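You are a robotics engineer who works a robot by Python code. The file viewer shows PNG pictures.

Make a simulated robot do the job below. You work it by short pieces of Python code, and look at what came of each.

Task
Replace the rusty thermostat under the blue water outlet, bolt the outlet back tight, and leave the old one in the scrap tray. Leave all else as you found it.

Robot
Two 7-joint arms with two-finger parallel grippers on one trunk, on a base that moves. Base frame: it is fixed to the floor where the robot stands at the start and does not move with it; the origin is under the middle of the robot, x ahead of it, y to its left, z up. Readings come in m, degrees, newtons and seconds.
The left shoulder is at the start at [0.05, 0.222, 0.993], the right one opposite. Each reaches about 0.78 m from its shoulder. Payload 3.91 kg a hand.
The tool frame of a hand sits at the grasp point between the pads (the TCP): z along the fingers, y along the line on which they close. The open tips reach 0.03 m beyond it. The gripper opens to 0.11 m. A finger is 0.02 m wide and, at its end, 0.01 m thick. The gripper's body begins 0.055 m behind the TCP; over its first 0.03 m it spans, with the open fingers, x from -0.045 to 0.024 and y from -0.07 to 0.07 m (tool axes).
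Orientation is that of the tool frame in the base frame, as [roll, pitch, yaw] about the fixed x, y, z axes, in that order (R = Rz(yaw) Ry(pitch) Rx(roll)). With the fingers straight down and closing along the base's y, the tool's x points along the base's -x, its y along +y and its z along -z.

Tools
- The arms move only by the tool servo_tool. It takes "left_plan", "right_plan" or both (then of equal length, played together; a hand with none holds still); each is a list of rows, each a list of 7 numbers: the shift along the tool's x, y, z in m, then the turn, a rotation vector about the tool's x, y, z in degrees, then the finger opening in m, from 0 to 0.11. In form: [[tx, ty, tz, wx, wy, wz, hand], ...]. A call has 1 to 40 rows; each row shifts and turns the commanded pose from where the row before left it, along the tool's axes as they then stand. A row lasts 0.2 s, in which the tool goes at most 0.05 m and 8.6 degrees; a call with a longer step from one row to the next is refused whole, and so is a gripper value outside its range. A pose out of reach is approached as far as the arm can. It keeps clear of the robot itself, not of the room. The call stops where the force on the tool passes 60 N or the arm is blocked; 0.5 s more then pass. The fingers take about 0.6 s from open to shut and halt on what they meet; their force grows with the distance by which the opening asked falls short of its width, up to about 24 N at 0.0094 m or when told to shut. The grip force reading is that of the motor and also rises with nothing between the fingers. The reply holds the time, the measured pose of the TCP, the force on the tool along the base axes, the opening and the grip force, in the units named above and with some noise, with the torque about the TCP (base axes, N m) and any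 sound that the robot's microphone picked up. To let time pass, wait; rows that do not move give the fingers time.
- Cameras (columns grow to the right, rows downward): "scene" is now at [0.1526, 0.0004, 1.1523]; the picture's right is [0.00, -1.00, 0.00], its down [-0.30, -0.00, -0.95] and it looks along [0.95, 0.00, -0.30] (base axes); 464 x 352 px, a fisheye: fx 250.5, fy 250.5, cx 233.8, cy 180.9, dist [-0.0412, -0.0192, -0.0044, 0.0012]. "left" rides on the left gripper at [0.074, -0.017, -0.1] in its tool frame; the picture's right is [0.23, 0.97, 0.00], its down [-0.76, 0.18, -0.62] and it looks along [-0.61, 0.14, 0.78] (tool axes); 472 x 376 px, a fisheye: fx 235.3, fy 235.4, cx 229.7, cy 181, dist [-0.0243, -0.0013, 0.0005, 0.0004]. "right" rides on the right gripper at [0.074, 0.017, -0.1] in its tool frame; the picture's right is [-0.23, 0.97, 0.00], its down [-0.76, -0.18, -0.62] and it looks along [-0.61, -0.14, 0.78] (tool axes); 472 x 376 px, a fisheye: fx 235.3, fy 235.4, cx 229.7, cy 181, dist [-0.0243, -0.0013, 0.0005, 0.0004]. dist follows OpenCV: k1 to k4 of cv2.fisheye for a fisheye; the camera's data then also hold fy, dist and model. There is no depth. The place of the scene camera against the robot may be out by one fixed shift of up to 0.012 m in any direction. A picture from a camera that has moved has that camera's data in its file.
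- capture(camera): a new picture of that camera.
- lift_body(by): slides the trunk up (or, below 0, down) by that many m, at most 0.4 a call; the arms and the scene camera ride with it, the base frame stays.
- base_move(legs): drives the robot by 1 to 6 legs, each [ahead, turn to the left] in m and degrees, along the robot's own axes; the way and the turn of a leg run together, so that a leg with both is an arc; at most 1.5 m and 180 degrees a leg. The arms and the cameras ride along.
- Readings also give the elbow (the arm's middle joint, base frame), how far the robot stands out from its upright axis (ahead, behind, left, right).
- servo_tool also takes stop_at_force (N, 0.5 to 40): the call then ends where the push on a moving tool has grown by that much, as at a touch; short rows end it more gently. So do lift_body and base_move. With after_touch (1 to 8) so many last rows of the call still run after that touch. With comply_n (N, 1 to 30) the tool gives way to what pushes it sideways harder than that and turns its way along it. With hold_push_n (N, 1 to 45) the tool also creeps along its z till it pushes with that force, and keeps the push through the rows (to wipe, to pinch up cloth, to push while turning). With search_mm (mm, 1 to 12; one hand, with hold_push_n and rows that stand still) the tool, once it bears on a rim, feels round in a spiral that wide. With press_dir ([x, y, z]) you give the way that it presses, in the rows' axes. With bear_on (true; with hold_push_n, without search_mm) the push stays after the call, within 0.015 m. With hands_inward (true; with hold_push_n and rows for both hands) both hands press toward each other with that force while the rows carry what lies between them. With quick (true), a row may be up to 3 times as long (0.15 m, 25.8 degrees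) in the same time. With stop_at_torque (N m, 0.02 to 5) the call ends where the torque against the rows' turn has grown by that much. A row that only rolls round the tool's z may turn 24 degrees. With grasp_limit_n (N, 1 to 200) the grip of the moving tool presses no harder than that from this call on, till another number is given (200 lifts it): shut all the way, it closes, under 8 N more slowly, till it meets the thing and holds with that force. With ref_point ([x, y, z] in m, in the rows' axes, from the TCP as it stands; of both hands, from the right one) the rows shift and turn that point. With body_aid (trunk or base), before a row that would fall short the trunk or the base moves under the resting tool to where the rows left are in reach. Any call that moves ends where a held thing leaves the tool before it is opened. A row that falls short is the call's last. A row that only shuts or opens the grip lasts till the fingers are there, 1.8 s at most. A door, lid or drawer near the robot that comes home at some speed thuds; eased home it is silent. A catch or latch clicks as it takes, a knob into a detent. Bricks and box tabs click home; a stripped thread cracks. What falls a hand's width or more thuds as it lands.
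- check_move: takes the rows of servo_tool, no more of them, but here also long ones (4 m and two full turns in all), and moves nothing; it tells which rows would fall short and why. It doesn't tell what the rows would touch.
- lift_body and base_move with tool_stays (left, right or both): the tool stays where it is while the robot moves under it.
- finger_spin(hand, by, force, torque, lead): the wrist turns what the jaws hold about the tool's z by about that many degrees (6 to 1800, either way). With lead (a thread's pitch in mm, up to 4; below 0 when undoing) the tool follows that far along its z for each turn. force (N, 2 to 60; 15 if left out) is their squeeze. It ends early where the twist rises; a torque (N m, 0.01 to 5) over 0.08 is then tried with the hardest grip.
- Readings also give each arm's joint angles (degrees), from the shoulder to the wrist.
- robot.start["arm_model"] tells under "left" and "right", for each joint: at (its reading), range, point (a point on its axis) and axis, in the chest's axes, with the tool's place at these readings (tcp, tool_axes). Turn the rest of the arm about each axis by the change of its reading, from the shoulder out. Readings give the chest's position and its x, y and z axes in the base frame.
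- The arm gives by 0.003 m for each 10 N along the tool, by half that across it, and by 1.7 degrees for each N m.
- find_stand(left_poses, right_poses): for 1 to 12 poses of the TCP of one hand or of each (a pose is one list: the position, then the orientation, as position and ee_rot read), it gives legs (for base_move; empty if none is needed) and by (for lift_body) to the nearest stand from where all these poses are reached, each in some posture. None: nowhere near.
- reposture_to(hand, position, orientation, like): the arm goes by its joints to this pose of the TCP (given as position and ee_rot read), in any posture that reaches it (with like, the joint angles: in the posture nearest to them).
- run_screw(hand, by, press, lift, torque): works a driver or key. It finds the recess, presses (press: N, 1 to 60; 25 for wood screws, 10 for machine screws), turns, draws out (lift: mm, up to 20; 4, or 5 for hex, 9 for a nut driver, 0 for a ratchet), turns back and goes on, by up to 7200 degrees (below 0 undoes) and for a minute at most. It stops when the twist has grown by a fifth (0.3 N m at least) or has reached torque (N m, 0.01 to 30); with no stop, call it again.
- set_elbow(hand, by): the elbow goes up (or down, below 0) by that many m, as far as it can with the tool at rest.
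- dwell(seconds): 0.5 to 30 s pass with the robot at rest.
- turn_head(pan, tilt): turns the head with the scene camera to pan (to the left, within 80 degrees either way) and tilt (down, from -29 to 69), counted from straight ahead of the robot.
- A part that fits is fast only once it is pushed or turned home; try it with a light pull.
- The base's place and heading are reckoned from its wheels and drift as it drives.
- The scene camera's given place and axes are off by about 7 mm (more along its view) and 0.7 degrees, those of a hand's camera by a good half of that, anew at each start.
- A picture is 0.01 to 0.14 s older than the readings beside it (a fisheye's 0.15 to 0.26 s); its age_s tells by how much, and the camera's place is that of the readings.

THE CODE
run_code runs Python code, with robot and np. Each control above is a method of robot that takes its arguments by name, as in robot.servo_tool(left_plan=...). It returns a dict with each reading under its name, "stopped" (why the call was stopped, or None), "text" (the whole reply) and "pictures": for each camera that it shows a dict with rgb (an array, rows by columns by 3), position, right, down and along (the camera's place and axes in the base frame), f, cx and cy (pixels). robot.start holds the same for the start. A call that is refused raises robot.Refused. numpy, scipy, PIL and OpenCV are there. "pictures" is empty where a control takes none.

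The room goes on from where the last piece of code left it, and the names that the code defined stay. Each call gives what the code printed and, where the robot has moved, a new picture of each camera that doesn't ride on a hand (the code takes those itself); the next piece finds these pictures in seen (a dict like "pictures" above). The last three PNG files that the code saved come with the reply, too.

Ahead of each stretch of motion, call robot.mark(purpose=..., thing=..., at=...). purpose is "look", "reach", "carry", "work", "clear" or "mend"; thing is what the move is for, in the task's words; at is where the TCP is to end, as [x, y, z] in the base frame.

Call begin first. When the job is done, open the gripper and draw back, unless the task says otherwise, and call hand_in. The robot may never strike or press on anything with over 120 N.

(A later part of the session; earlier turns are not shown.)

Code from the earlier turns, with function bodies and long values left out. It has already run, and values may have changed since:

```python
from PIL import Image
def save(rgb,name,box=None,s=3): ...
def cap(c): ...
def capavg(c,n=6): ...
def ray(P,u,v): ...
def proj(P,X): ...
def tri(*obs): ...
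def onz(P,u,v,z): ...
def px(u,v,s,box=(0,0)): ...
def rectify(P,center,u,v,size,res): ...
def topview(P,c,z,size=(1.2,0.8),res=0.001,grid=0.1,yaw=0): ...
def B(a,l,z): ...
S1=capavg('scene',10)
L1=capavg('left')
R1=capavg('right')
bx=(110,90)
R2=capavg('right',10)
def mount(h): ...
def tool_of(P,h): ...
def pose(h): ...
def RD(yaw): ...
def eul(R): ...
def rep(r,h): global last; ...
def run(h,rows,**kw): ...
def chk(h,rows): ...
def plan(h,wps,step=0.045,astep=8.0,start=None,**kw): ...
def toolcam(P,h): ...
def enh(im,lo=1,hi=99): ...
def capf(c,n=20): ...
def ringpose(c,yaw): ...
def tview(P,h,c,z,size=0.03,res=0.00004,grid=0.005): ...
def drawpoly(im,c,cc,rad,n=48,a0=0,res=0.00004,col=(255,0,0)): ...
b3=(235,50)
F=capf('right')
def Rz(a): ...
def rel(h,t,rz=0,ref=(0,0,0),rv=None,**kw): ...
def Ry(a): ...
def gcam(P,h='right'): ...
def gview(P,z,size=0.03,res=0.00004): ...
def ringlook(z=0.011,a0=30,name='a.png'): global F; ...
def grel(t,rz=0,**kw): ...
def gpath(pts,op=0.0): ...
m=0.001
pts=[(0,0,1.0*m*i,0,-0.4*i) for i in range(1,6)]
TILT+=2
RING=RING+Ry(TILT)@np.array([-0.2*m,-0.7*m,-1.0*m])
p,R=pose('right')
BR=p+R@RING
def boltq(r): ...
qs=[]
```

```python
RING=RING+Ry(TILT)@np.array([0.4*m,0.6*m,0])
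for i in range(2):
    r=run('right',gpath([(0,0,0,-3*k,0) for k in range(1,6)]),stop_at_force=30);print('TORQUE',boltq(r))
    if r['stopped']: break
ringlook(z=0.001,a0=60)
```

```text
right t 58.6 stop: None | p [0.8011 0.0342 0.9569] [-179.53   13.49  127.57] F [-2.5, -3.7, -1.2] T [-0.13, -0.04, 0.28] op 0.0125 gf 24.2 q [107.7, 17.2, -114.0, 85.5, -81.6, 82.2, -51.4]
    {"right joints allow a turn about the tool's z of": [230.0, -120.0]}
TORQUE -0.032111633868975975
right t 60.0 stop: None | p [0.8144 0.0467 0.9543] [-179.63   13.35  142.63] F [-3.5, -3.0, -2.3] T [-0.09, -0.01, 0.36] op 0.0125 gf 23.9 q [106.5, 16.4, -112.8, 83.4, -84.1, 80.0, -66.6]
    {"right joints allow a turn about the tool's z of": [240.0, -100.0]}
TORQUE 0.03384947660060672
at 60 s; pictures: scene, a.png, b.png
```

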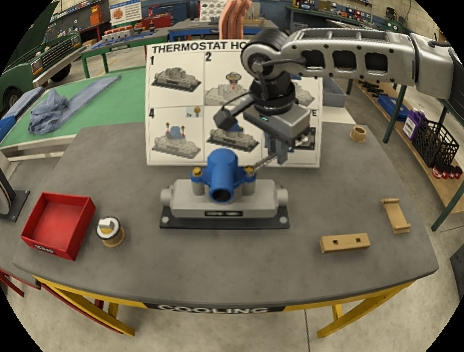

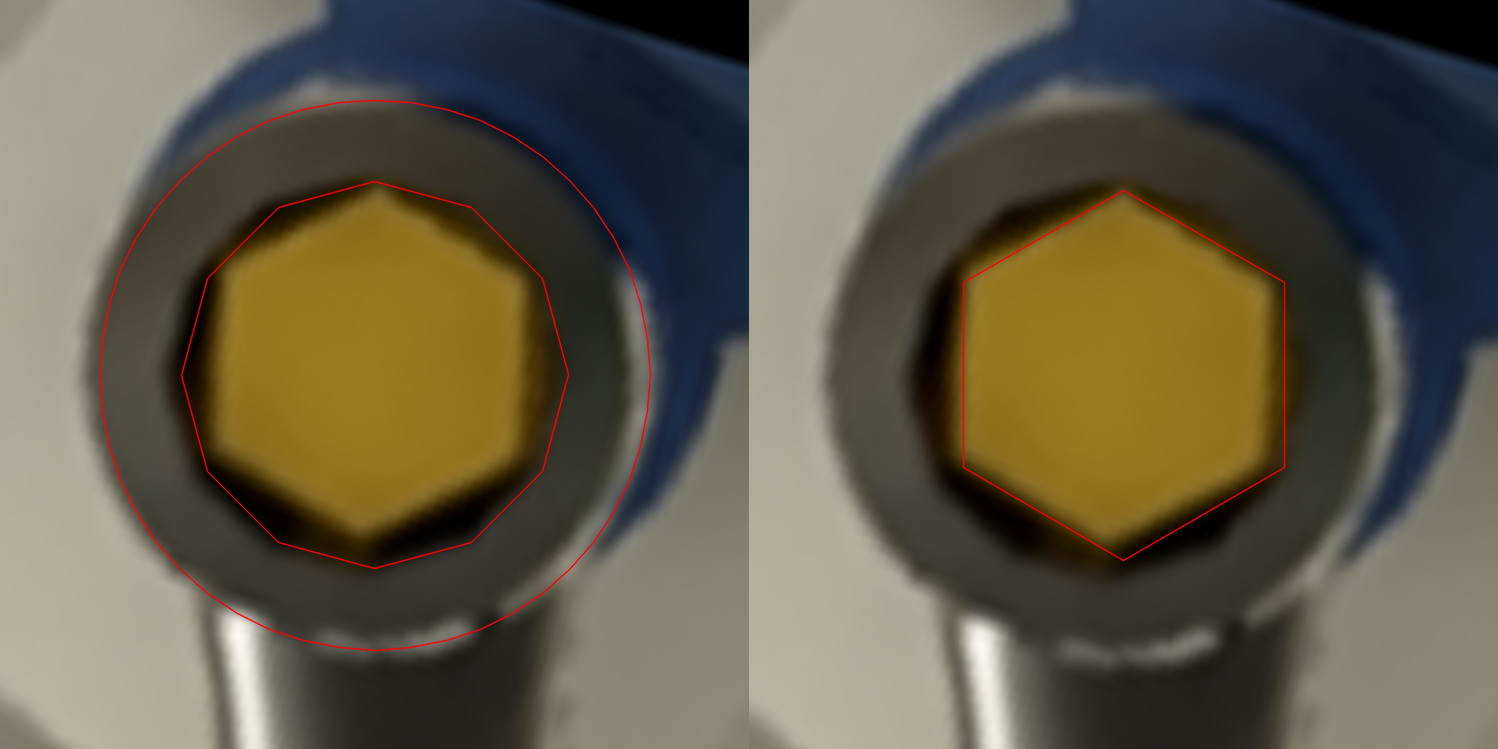

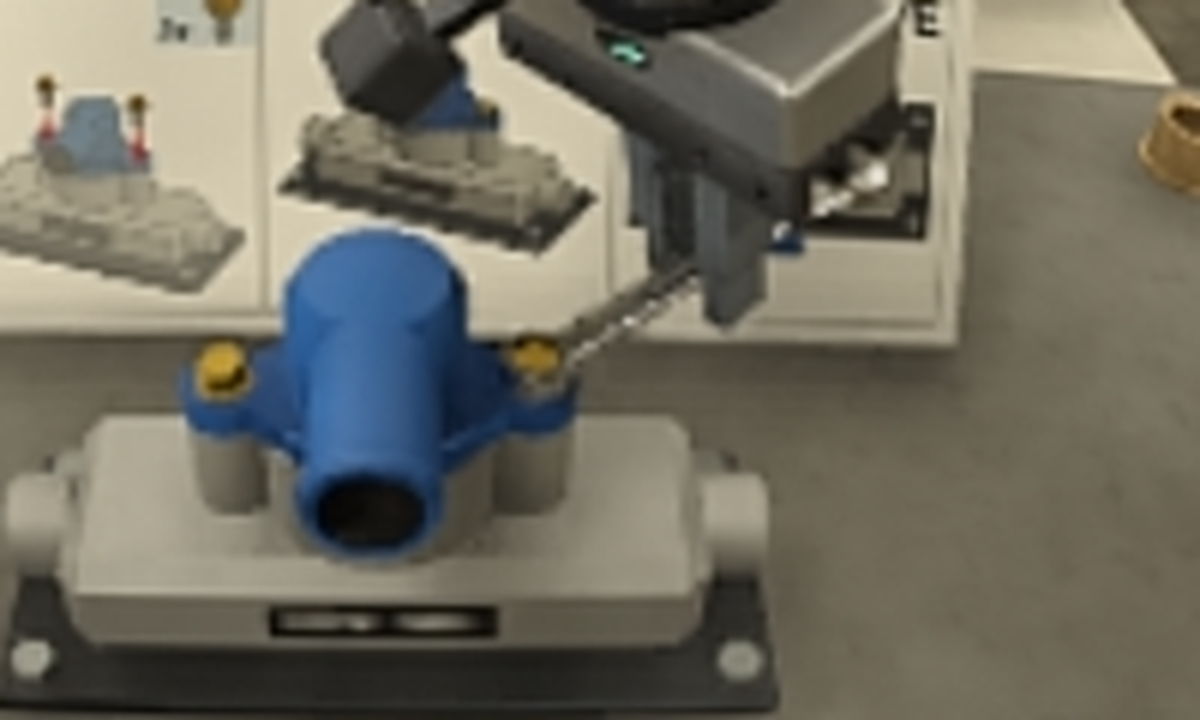

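```python
a=onz(R1,*px(252,611,10,b3),0.9412);b=onz(R1,*px(816,518,10,b3),0.9412);print(a,b,np.linalg.norm(a-b),np.degrees(np.arctan2(*(b-a)[1::-1])))
ims=[]
for P,u1,u2 in((R1,px(252,611,10,b3),px(816,518,10,b3)),(S1,px(720,826,5,bx),px(407,823,5,bx)),(R2,px(504,172,2),px(589,157,2))):
    ims.append(np.vstack([topview(P,onz(P,*u,0.9412),0.9412,(0.03,0.03),0.00008,0) for u in(u1,u2)]))
Image.fromarray(np.hstack(ims)).save('a.png')
def rpose(c,yaw):
    R=RD(yaw)@Ry(-TILT);return (np.array(c)-R@RING,R)
BL=np.array([0.7562,0.0912,0.9412])+(b-a)
p,R=pose('right')
for y in(-40,-60,-80):
    chk('right',plan('right',[rpose(BR+[0,0,0.08],142),rpose((BR+BL)/2+[0,0,0.08],40),rpose(BL+[0,0,0.06],y),rpose(BL,y)]))
```

```text
[0.7578 0.0889 0.9412] [0.7387 0.1782 0.9412] 0.09131976784902598 102.07284664614397
27 every row is in reach
30 every row is in reach
32 every row is in reach
at 60 s; pictures: scene, a.png
```

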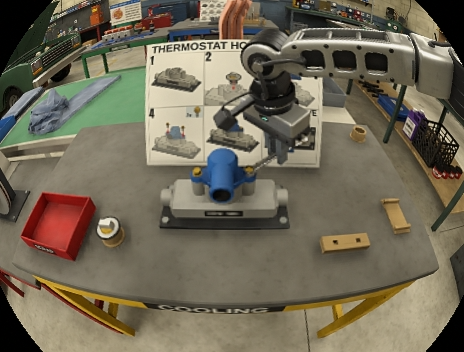

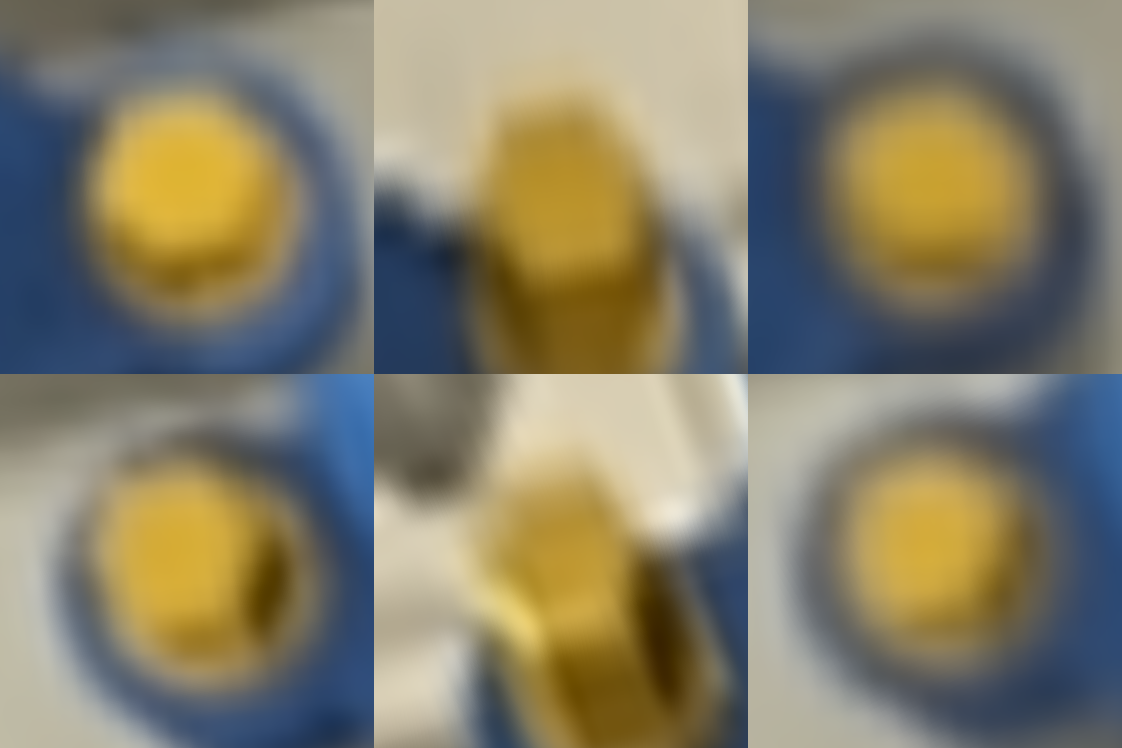

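```python
robot.mark(purpose='carry',thing='spanner to the left bolt of the outlet',at=list(rpose(BL,-78)[0]))
r=run('right',gpath([(0,-1.2*m,-0.3*m,0.5,0),(0,-1.3*m,-2*m,1,0),(0,-1.3*m,-5*m,1,0),(0,-1.3*m,-9*m,1,0),(0,-1.3*m,-15*m,1,0)]),grasp_limit_n=15)
ringlook(z=0.015,a0=60)
```

```text
right t 61.3 stop: None | p [0.8132 0.0468 0.9721] [179.93  13.14 141.05] F [-0.6, 0.6, -0.9] T [0.02, 0.01, -0.02] op 0.0129 gf 14.7 q [108.0, 16.9, -111.8, 83.6, -82.9, 81.5, -65.7]
    {"right joints allow a turn about the tool's z of": [240.0, -100.0]}
at 61 s; pictures: scene, a.png, b.png
```

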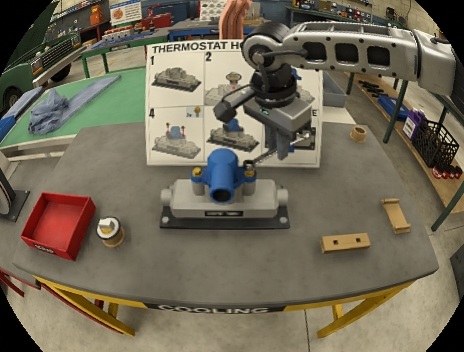

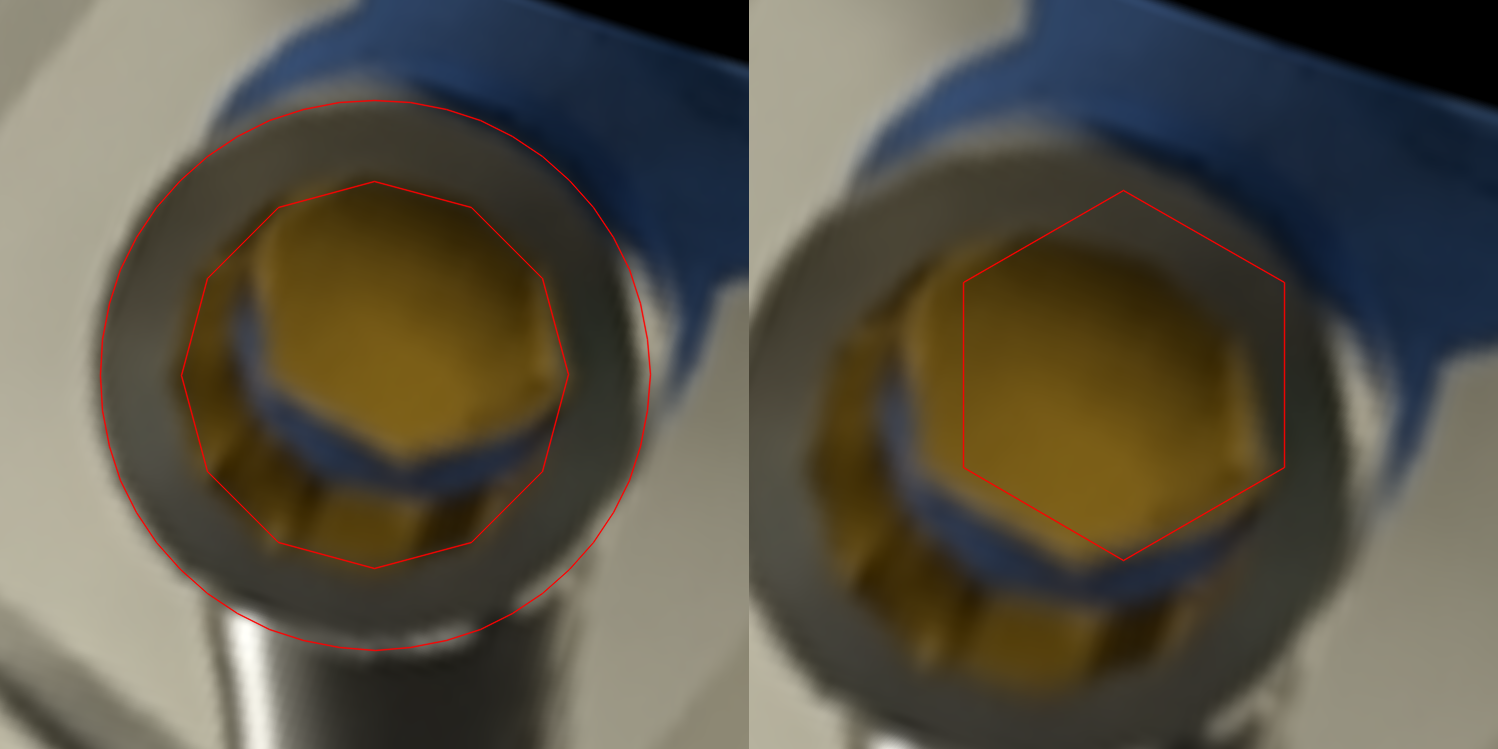

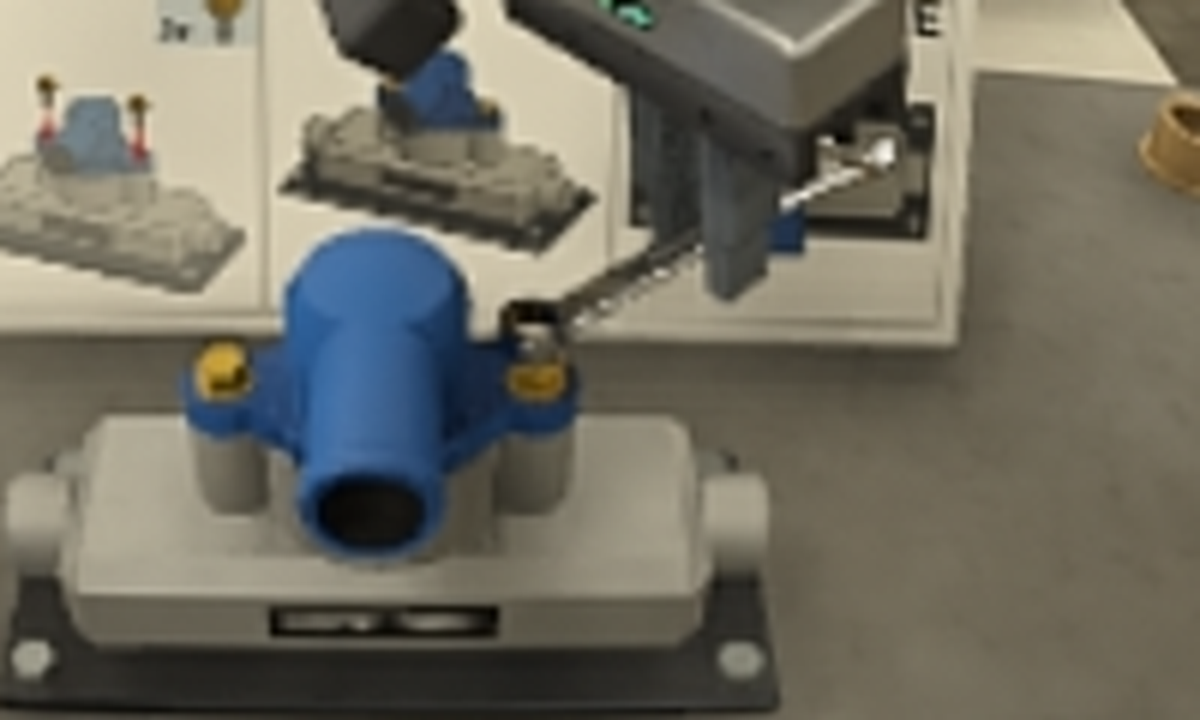

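```python
E=np.array([-0.0027,0.0018,0])
RING=RING+Ry(TILT)@np.array([-0.1*m,-0.3*m,0])
def rpose(c,yaw):
    R=RD(yaw)@Ry(-TILT);return (np.array(c)-R@(RING+E),R)
BR=np.array([0.7585,0.0888,0.9415]);BL=np.array([0.7393,0.1788,0.9415])
rows=plan('right',[rpose(BR+[0,0,0.07],120),rpose(BL+[0,0,0.07],-65),rpose(BL+[0,0,0.014],-78)],step=0.02,astep=6.5,blend=0.02)
print(len(rows))
r=run('right',rows)
ringlook(z=0.014,a0=60)
S=capavg('scene');save(S['rgb'],'b.png',(100,80,300,230),s=6)
```

```text
35
right t 67.2 stop: None | p [0.7261 0.1993 1.0212] [-179.95   13.16 -100.18] F [-0.1, 1.1, -1.3] T [-0.02, -0.02, 0.01] op 0.0129 gf 14.6 q [94.4, 5.6, -82.0, 80.5, -88.8, 85.9, -172.7]
    {'right hand out of reach, approached as far as the arm can': 'row 27 (row 27: joint 7 at its end (1 is at the shoulder); short by 0.008 m and 6.0 degrees)', "right joints allow a turn about the tool's z of": [340.0, 0.0]}
at 67 s; pictures: scene, a.png, b.png
```

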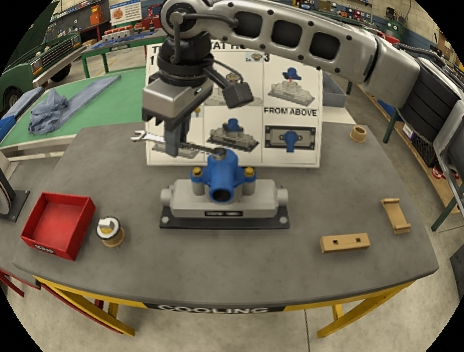

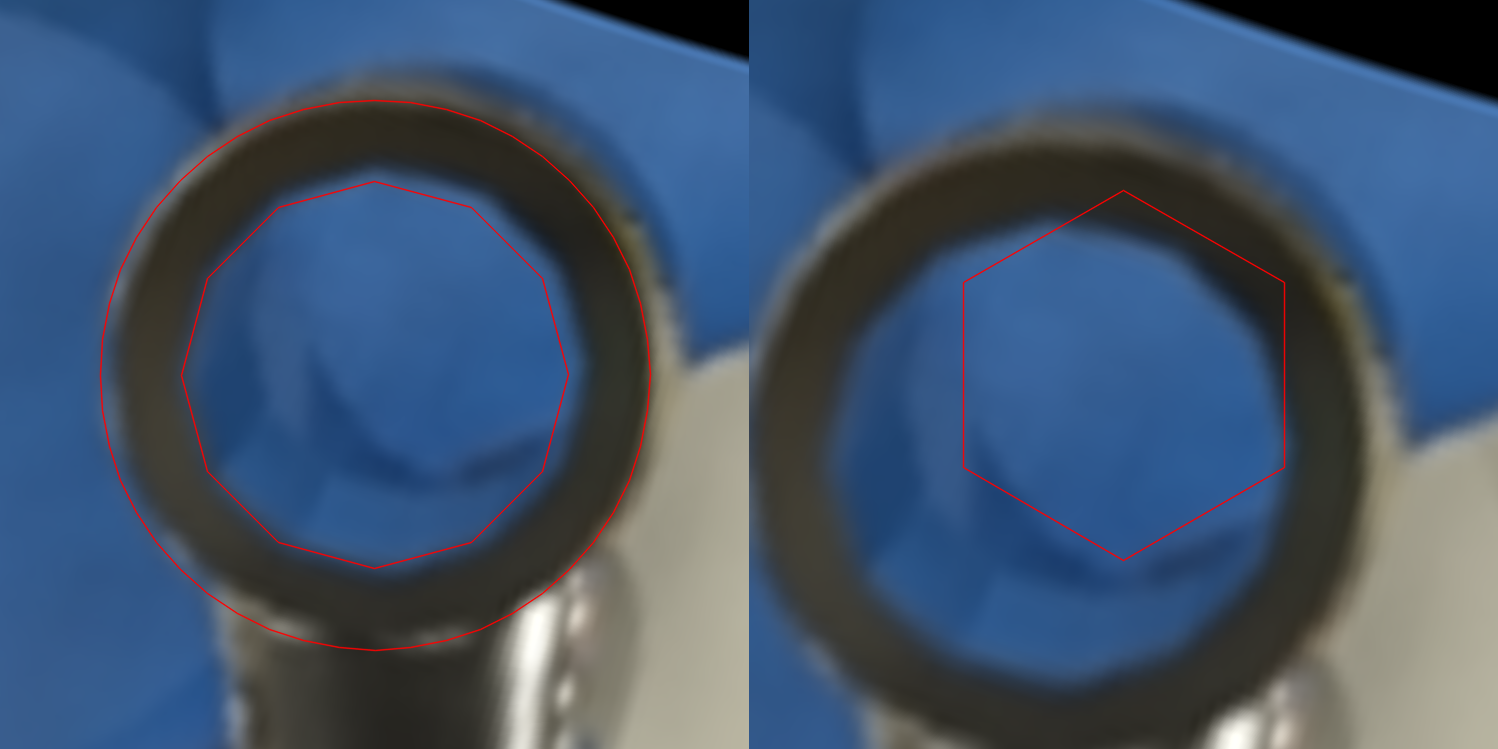

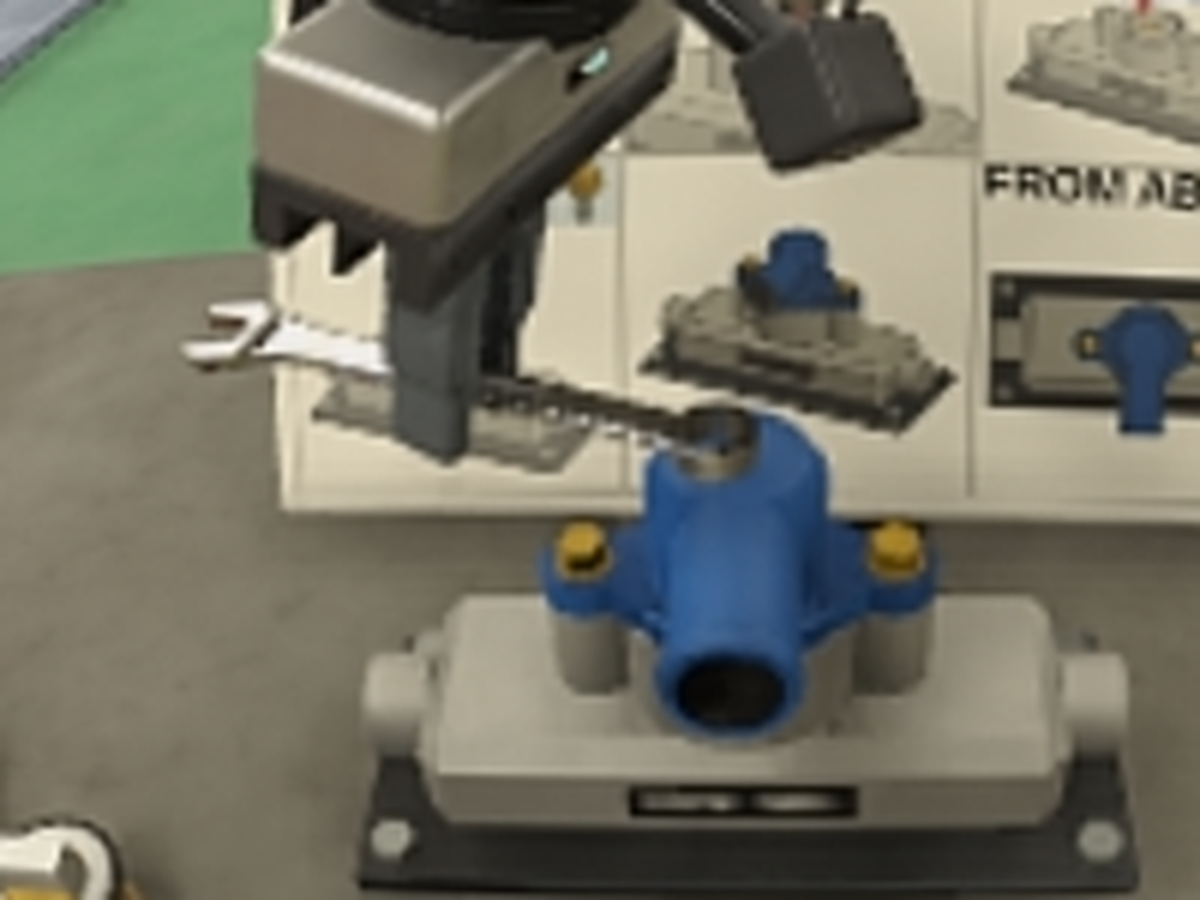

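```python
hh=np.radians(12);U=np.array([np.cos(hh),np.sin(hh),0]);V=np.array([-np.sin(hh),np.cos(hh),0]);C=(BR+BL)/2
def loc(X): X=np.array(X);return np.array([(X-C)@U,(X-C)@V,X[2]]).round(4)
for nm,obs in dict(br=[(S1,*px(1108,833,5,bx)),(R1,*px(367,324,2)),(L1,*px(108,276,2))],bl=[(S1,*px(140,828,5,bx)),(R1,*px(732,265,2)),(L1,*px(429,334,2))],F=[(S1,*px(797,540,5,bx)),(R1,*px(505,419,2))],four=[(S1,*px(182,542,5,bx)),(L1,*px(396,441,2))]).items():
    X,e=tri(*obs);print(nm,loc(X),e)
rows=plan('right',[rpose(BL+[0,0,0.065],230),rpose(BL+[0,0,0.014],222)],step=0.015,astep=6.5,blend=0.015)
chk('right',rows)
chk('right',plan('right',[rpose(BL+[0,0,0.065],230),rpose(BL,222),rpose(BL,260)]))
print(loc(BL-0.168*np.array([np.cos(np.radians(222)),np.sin(np.radians(222)),0])))
```

```text
br [ 0.12   -0.2284  0.8435] [0.0049, 0.0007, 0.0043]
bl [0.1275 0.2002 0.842 ] [0.0075, 0.004, 0.0052]
F [ 0.1952 -0.0893  0.9525] [0.0038, 0.0038]
four [0.1773 0.1801 0.961 ] [0.0048, 0.0048]
10 every row is in reach
12 right hand would fall short: row 11, 12 (row 11: joint 7 at its end (1 is at the shoulder); short by 0.008 m and 5.0 degrees; another posture of the arm reaches the last pose; with body_aid the robot looks for a place from which the rows are in reach)
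[0.1455 0.13   0.9415]
at 67 s; pictures: scene
```

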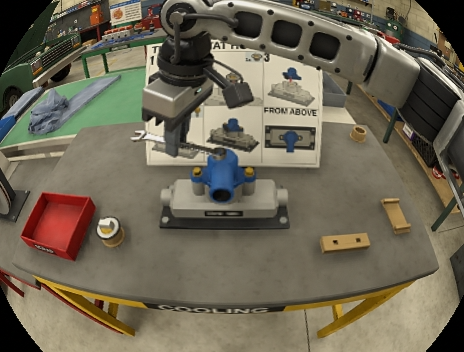

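```python
robot.mark(purpose='carry',thing='spanner to the left bolt of the outlet',at=list(rpose(BL,222)[0]))
RING=RING+Ry(TILT)@np.array([0.15*m,0.4*m,0])
r=run('right',plan('right',[rpose(BL+[0,0,0.065],230),rpose(BL+[0,0,0.013],222)],step=0.015,astep=6.5,blend=0.015,hold=1))
def ringlook(z=0.011,a0=60,name='a.png'):
    global F
    F=capf('right',10);O=[0,0]
    F['rgb']=255*(F['rgb']/255)**0.7
    im=gview(F,0);drawpoly(im,O,O,0.0079,12);drawpoly(im,O,O,0.0108,48)
    im2=gview(F,z);drawpoly(im2,O,O,0.0074,6,a0)
    Image.fromarray(np.hstack([im,im2])).save(name)
    S=capavg('scene');save(S['rgb'],'b.png',(120,100,340,210),s=5)
ringlook(z=0.013)
```

```text
right t 69.6 stop: None | p [0.792  0.2258 0.9653] [ 179.98   13.35 -137.88] F [0.0, -0.1, -0.7] T [0.0, 0.03, -0.04] op 0.0129 gf 15.0 q [91.4, -3.7, -89.0, 61.3, -96.8, 80.6, -144.7]
    {"right joints allow a turn about the tool's z of": [320.0, -20.0]}
at 70 s; pictures: scene, a.png, b.png
```

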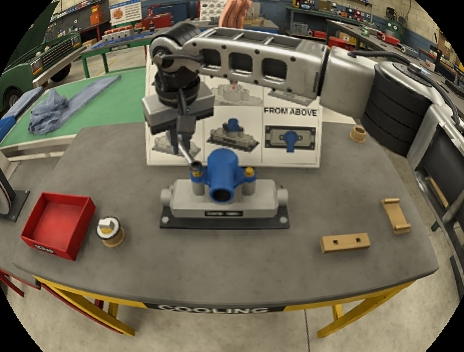

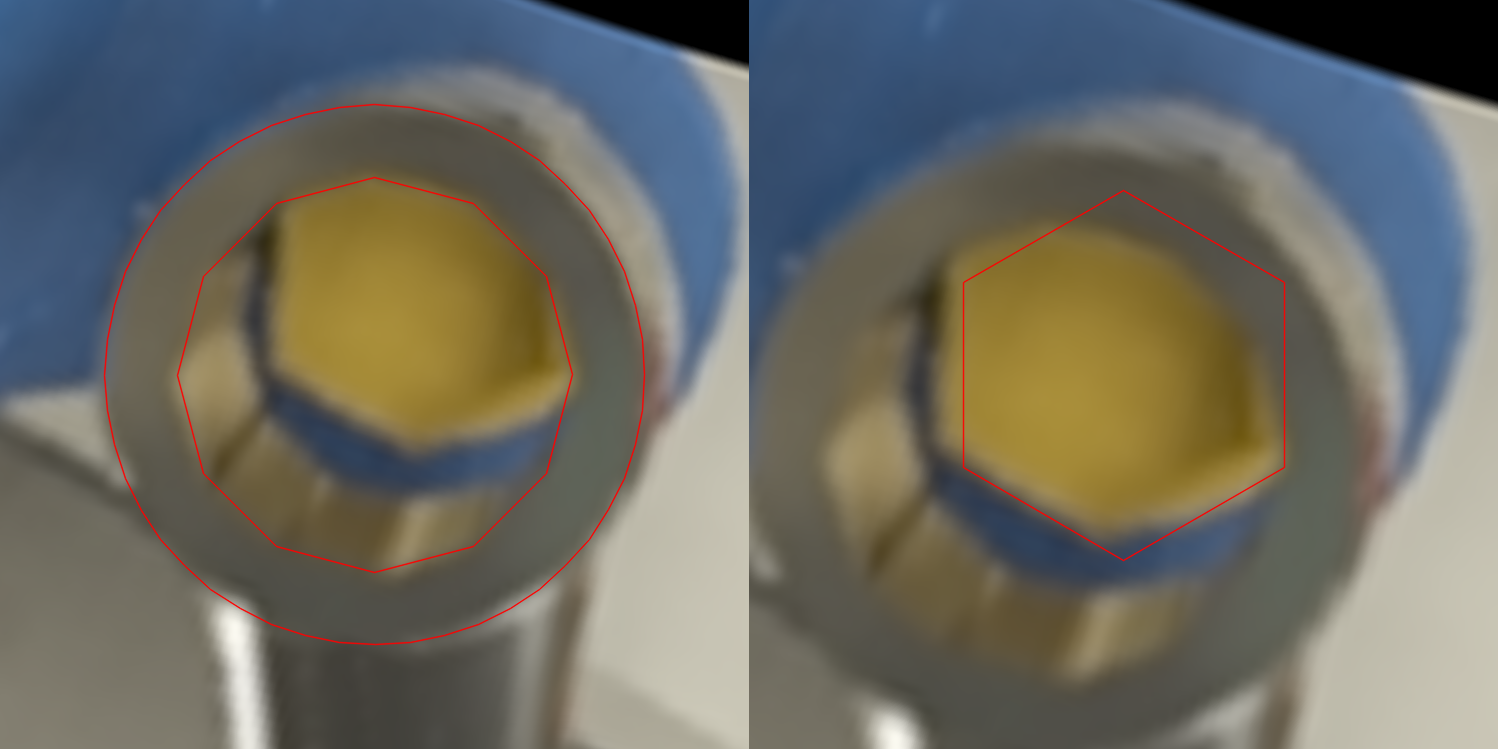

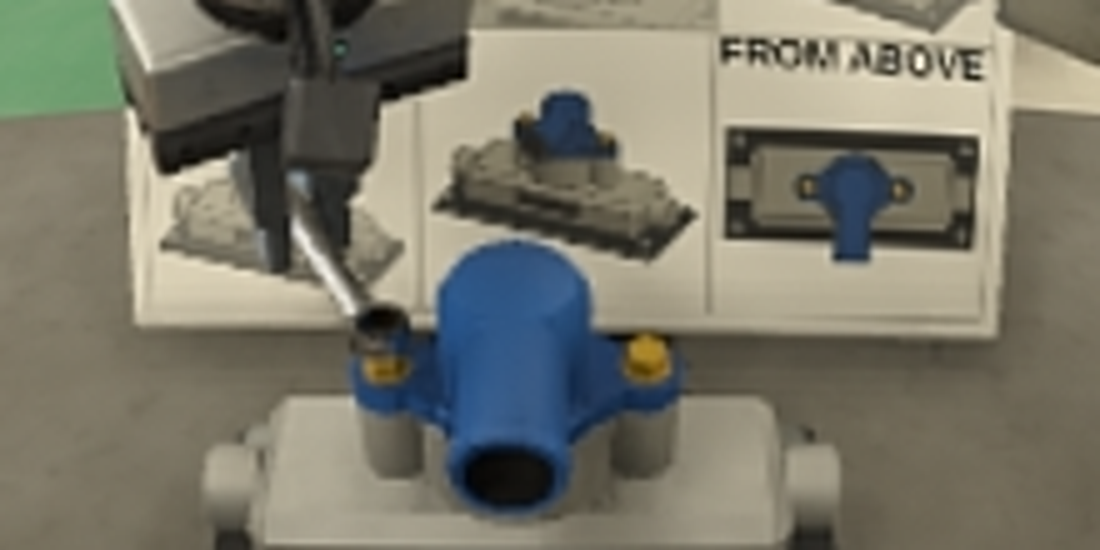

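```python
robot.mark(purpose='work',thing='spanner on the left bolt of the outlet',at=list(rpose(BL,222)[0]))
r=run('right',gpath([(1.0*m,-0.6*m,0.5*m,0,0),(1.2*m,-0.7*m,1.5*m,0,0),(1.2*m,-0.7*m,3*m,0,0),(1.2*m,-0.7*m,4.5*m,0,0)])+[[0]*7]*2)
ringlook(z=0.009)
```

```text
right t 70.9 stop: None | p [0.7928 0.2247 0.963 ] [-179.93   13.04 -137.86] F [-0.7, 0.4, 0.3] T [-0.05, 0.07, 0.04] op 0.0129 gf 14.3 q [91.1, -3.8, -89.2, 60.8, -96.9, 80.4, -145.1]
    {'left_mean force': [-0.14, 0.02, 0.28], 'right_mean force': [-0.11, -0.61, -0.03], "right joints allow a turn about the tool's z of": [320.0, -20.0]}
at 71 s; pictures: scene, a.png, b.png
```

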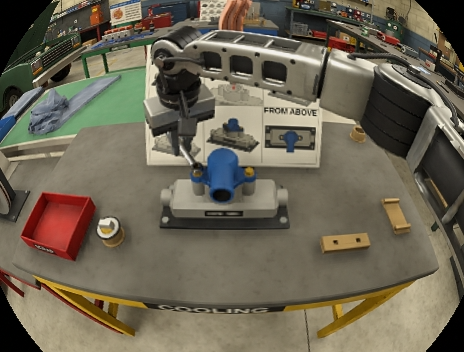

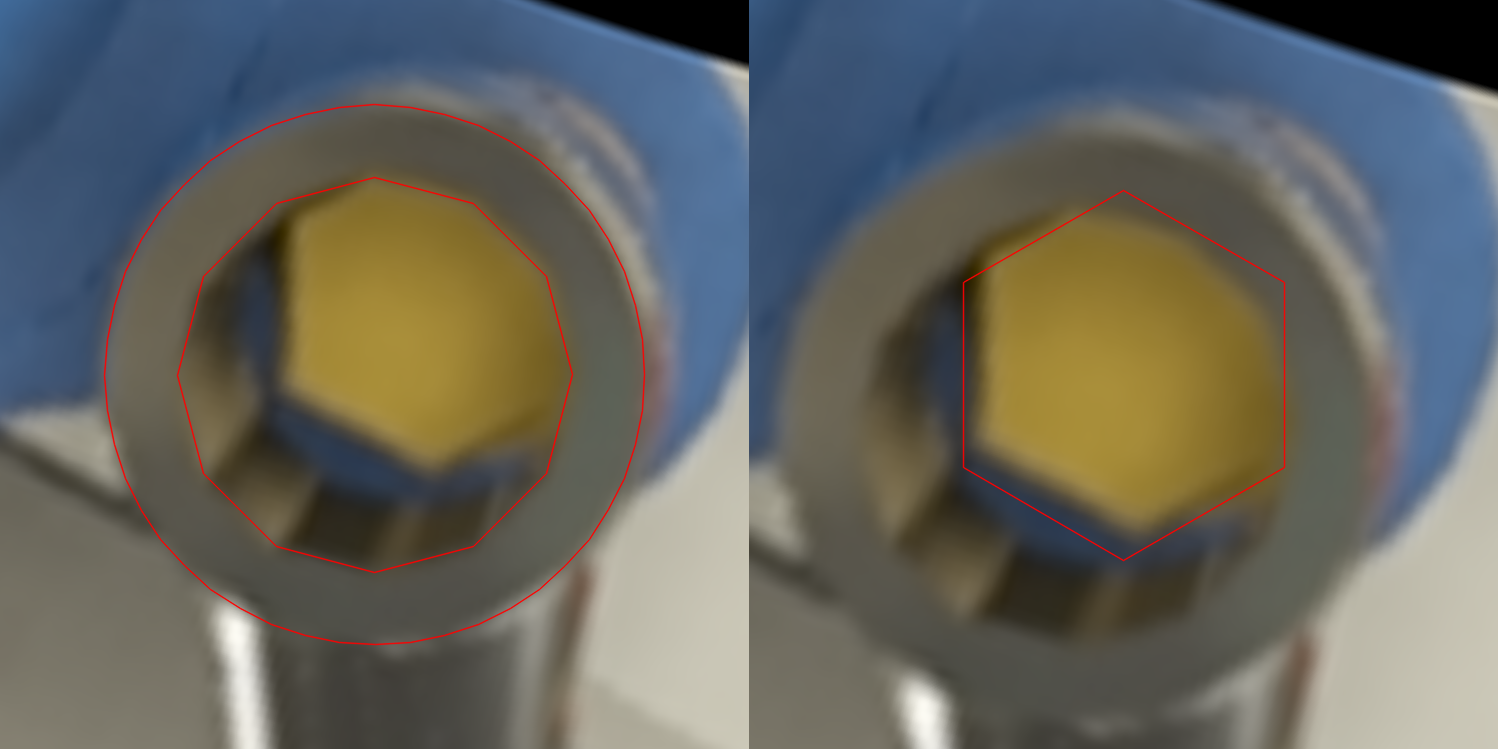

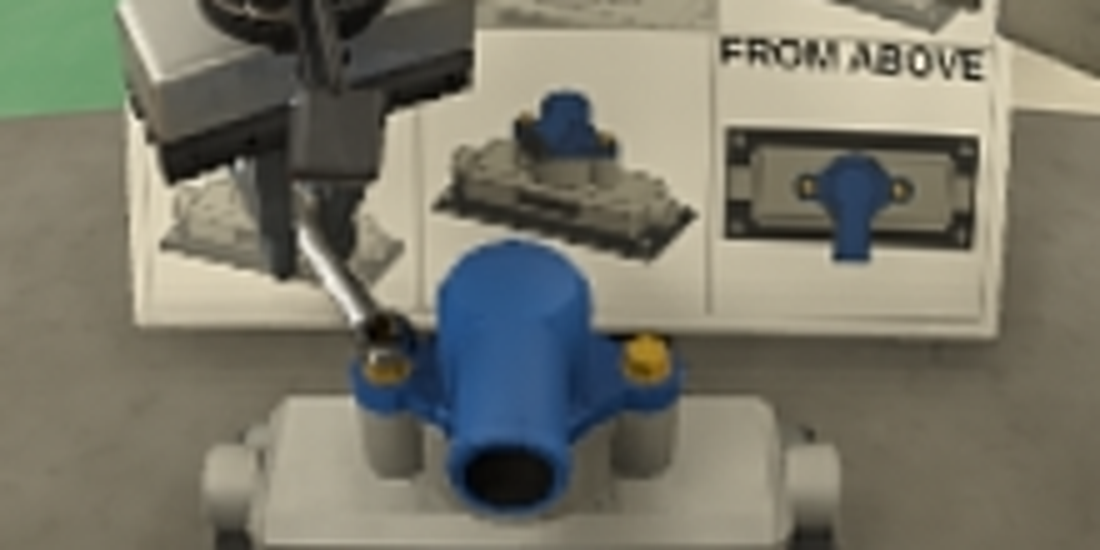

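```python
r=run('right',gpath([(0.8*m,0.3*m,0.2*m,0,0),(1.3*m,0.5*m,0.7*m,0,0),(1.1*m,0.4*m,1.7*m,0,0)])+[[0]*7]*2)
ringlook(z=0.008)
```

```text
right t 72.0 stop: None | p [0.7912 0.2244 0.9603] [-179.98   13.15 -137.68] F [1.2, 0.5, 0.8] T [-0.06, 0.03, -0.02] op 0.0129 gf 15.1 q [91.0, -3.6, -89.3, 61.4, -97.0, 80.3, -144.7]
    {'left_mean force': [0.14, -0.06, 0.33], 'right_mean force': [0.56, 0.11, 0.46], "right joints allow a turn about the tool's z of": [320.0, -20.0]}
at 72 s; pictures: scene, a.png, b.png
```

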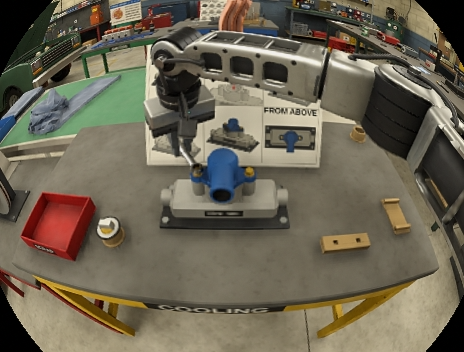

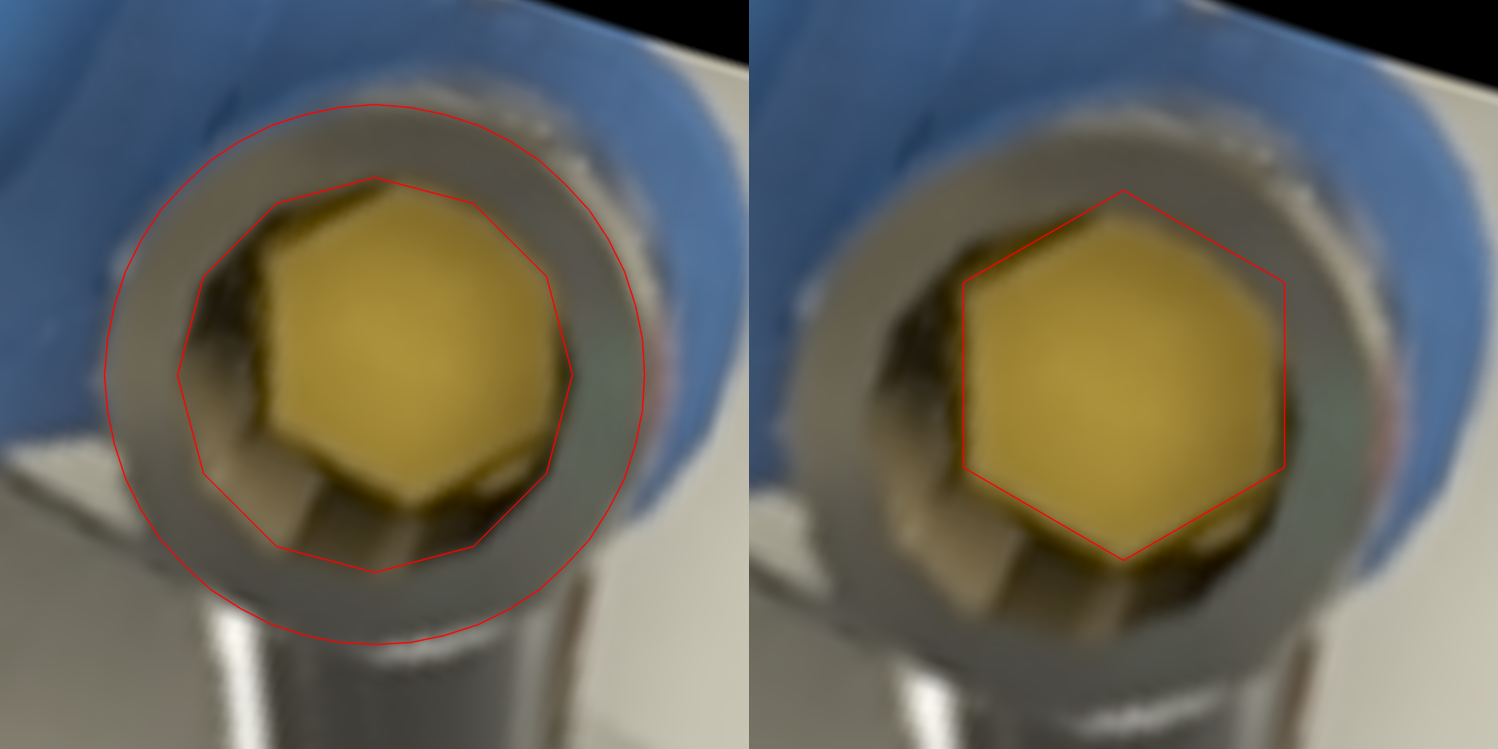

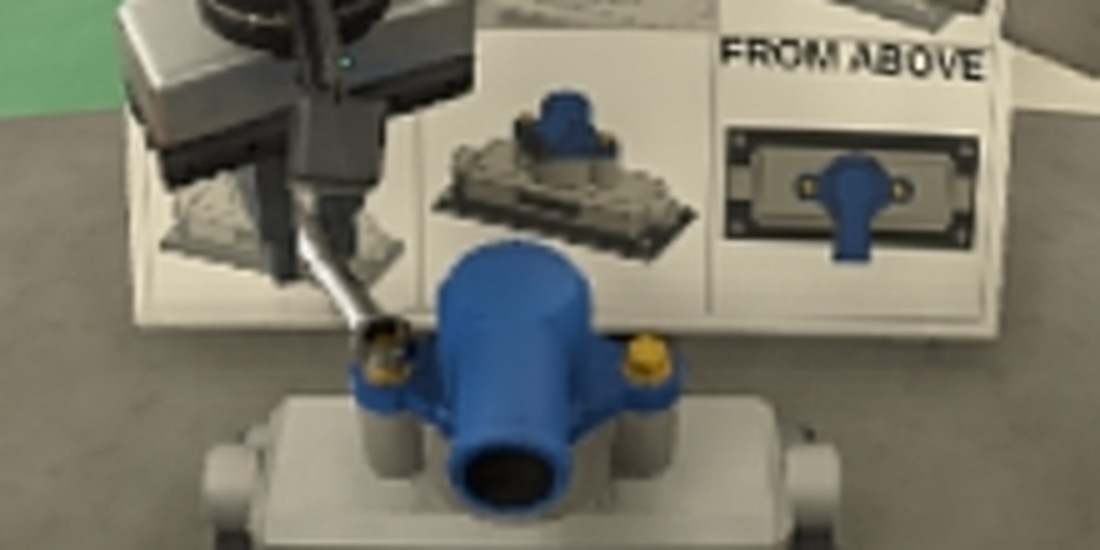

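```python
r=run('right',gpath([(-0.3*m,0,1.0*m,0,0),(-0.3*m,0,2.5*m,0,0),(-0.3*m,0,4*m,0,0),(-0.3*m,0,6*m,0,0)])+[[0]*7]*2,stop_at_force=4)
ringlook(z=0.002)
```

```text
right t 73.4 stop: None | p [0.7904 0.2249 0.9541] [ 179.98   13.33 -137.82] F [-0.3, 0.5, -0.4] T [0.03, -0.03, 0.04] op 0.0129 gf 14.4 q [90.4, -3.6, -89.7, 61.6, -97.5, 79.6, -144.5]
    {'left_mean force': [-0.11, 0.15, -0.52], 'right_mean force': [0.37, 0.51, -0.56], "right joints allow a turn about the tool's z of": [320.0, -20.0]}
at 73 s; pictures: scene, a.png, b.png
```

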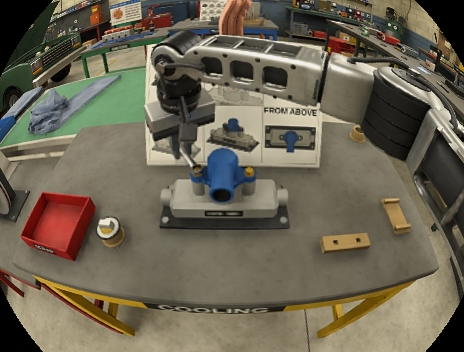

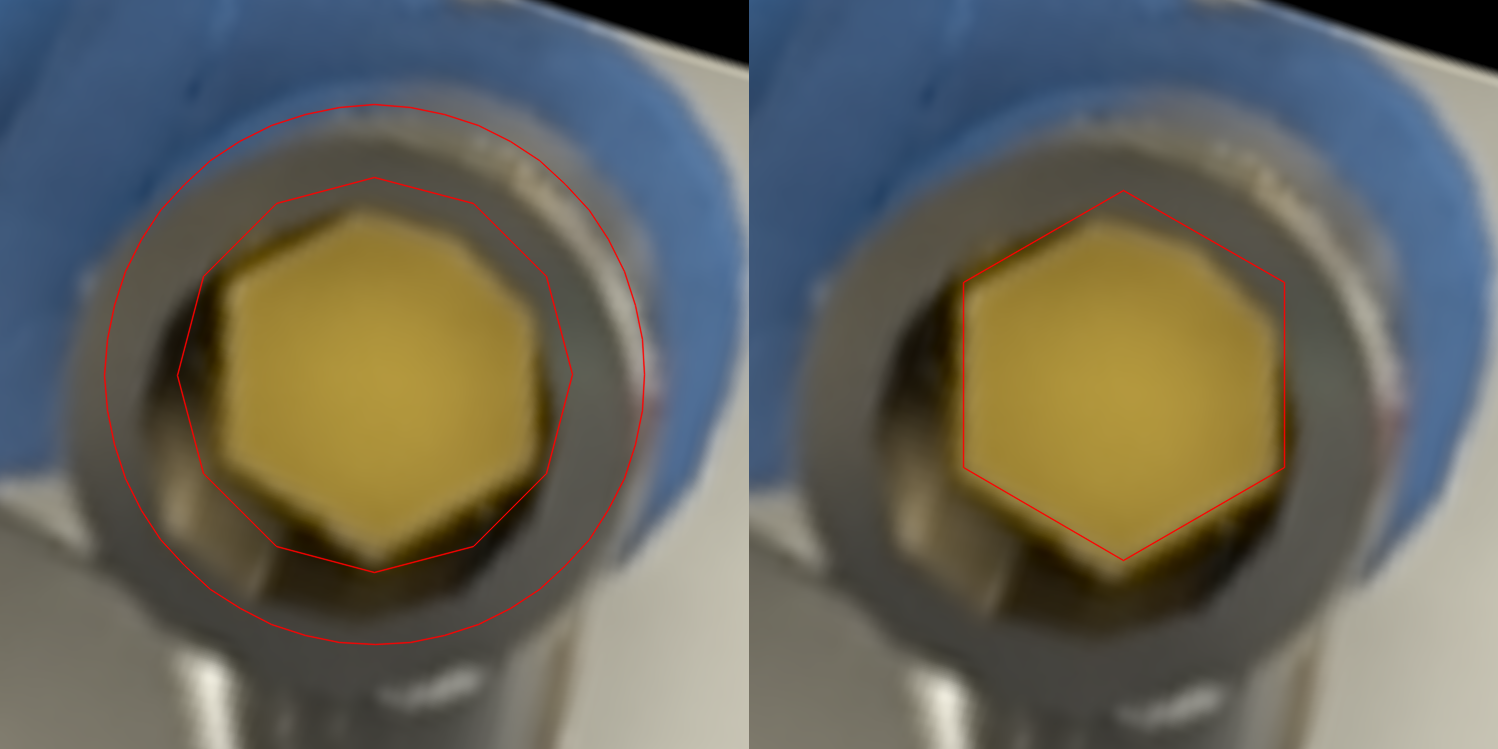

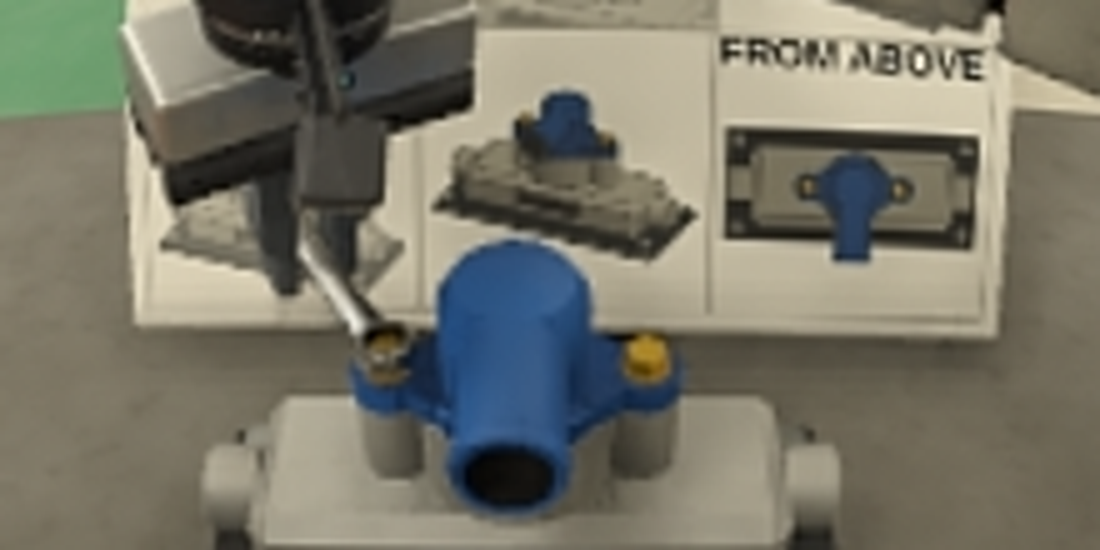

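```python
RING=RING+Ry(TILT)@np.array([-0.45*m,-0.15*m,-4.2*m])
r=run('right',gpath([(0.1*m*i,-0.05*m*i,1.0*m*i,0,-0.9*i) for i in range(1,5)])+[[0]*7]*2,stop_at_force=5,grasp_limit_n=200);TILT+=3.6
ringlook(z=0.002)
```

```text
right t 74.8 stop: None | p [0.79   0.2248 0.9535] [ 179.81   16.61 -138.14] F [2.5, -1.2, -0.4] T [-0.05, -0.01, 0.11] op 0.0128 gf 23.9 q [90.3, -1.2, -90.1, 66.4, -99.9, 76.9, -141.2]
    {'left_mean force': [0.3, 0.32, 0.09], 'right_mean force': [1.35, -0.1, -0.44], "right joints allow a turn about the tool's z of": [320.0, -30.0]}
at 75 s; pictures: scene, a.png, b.png
```

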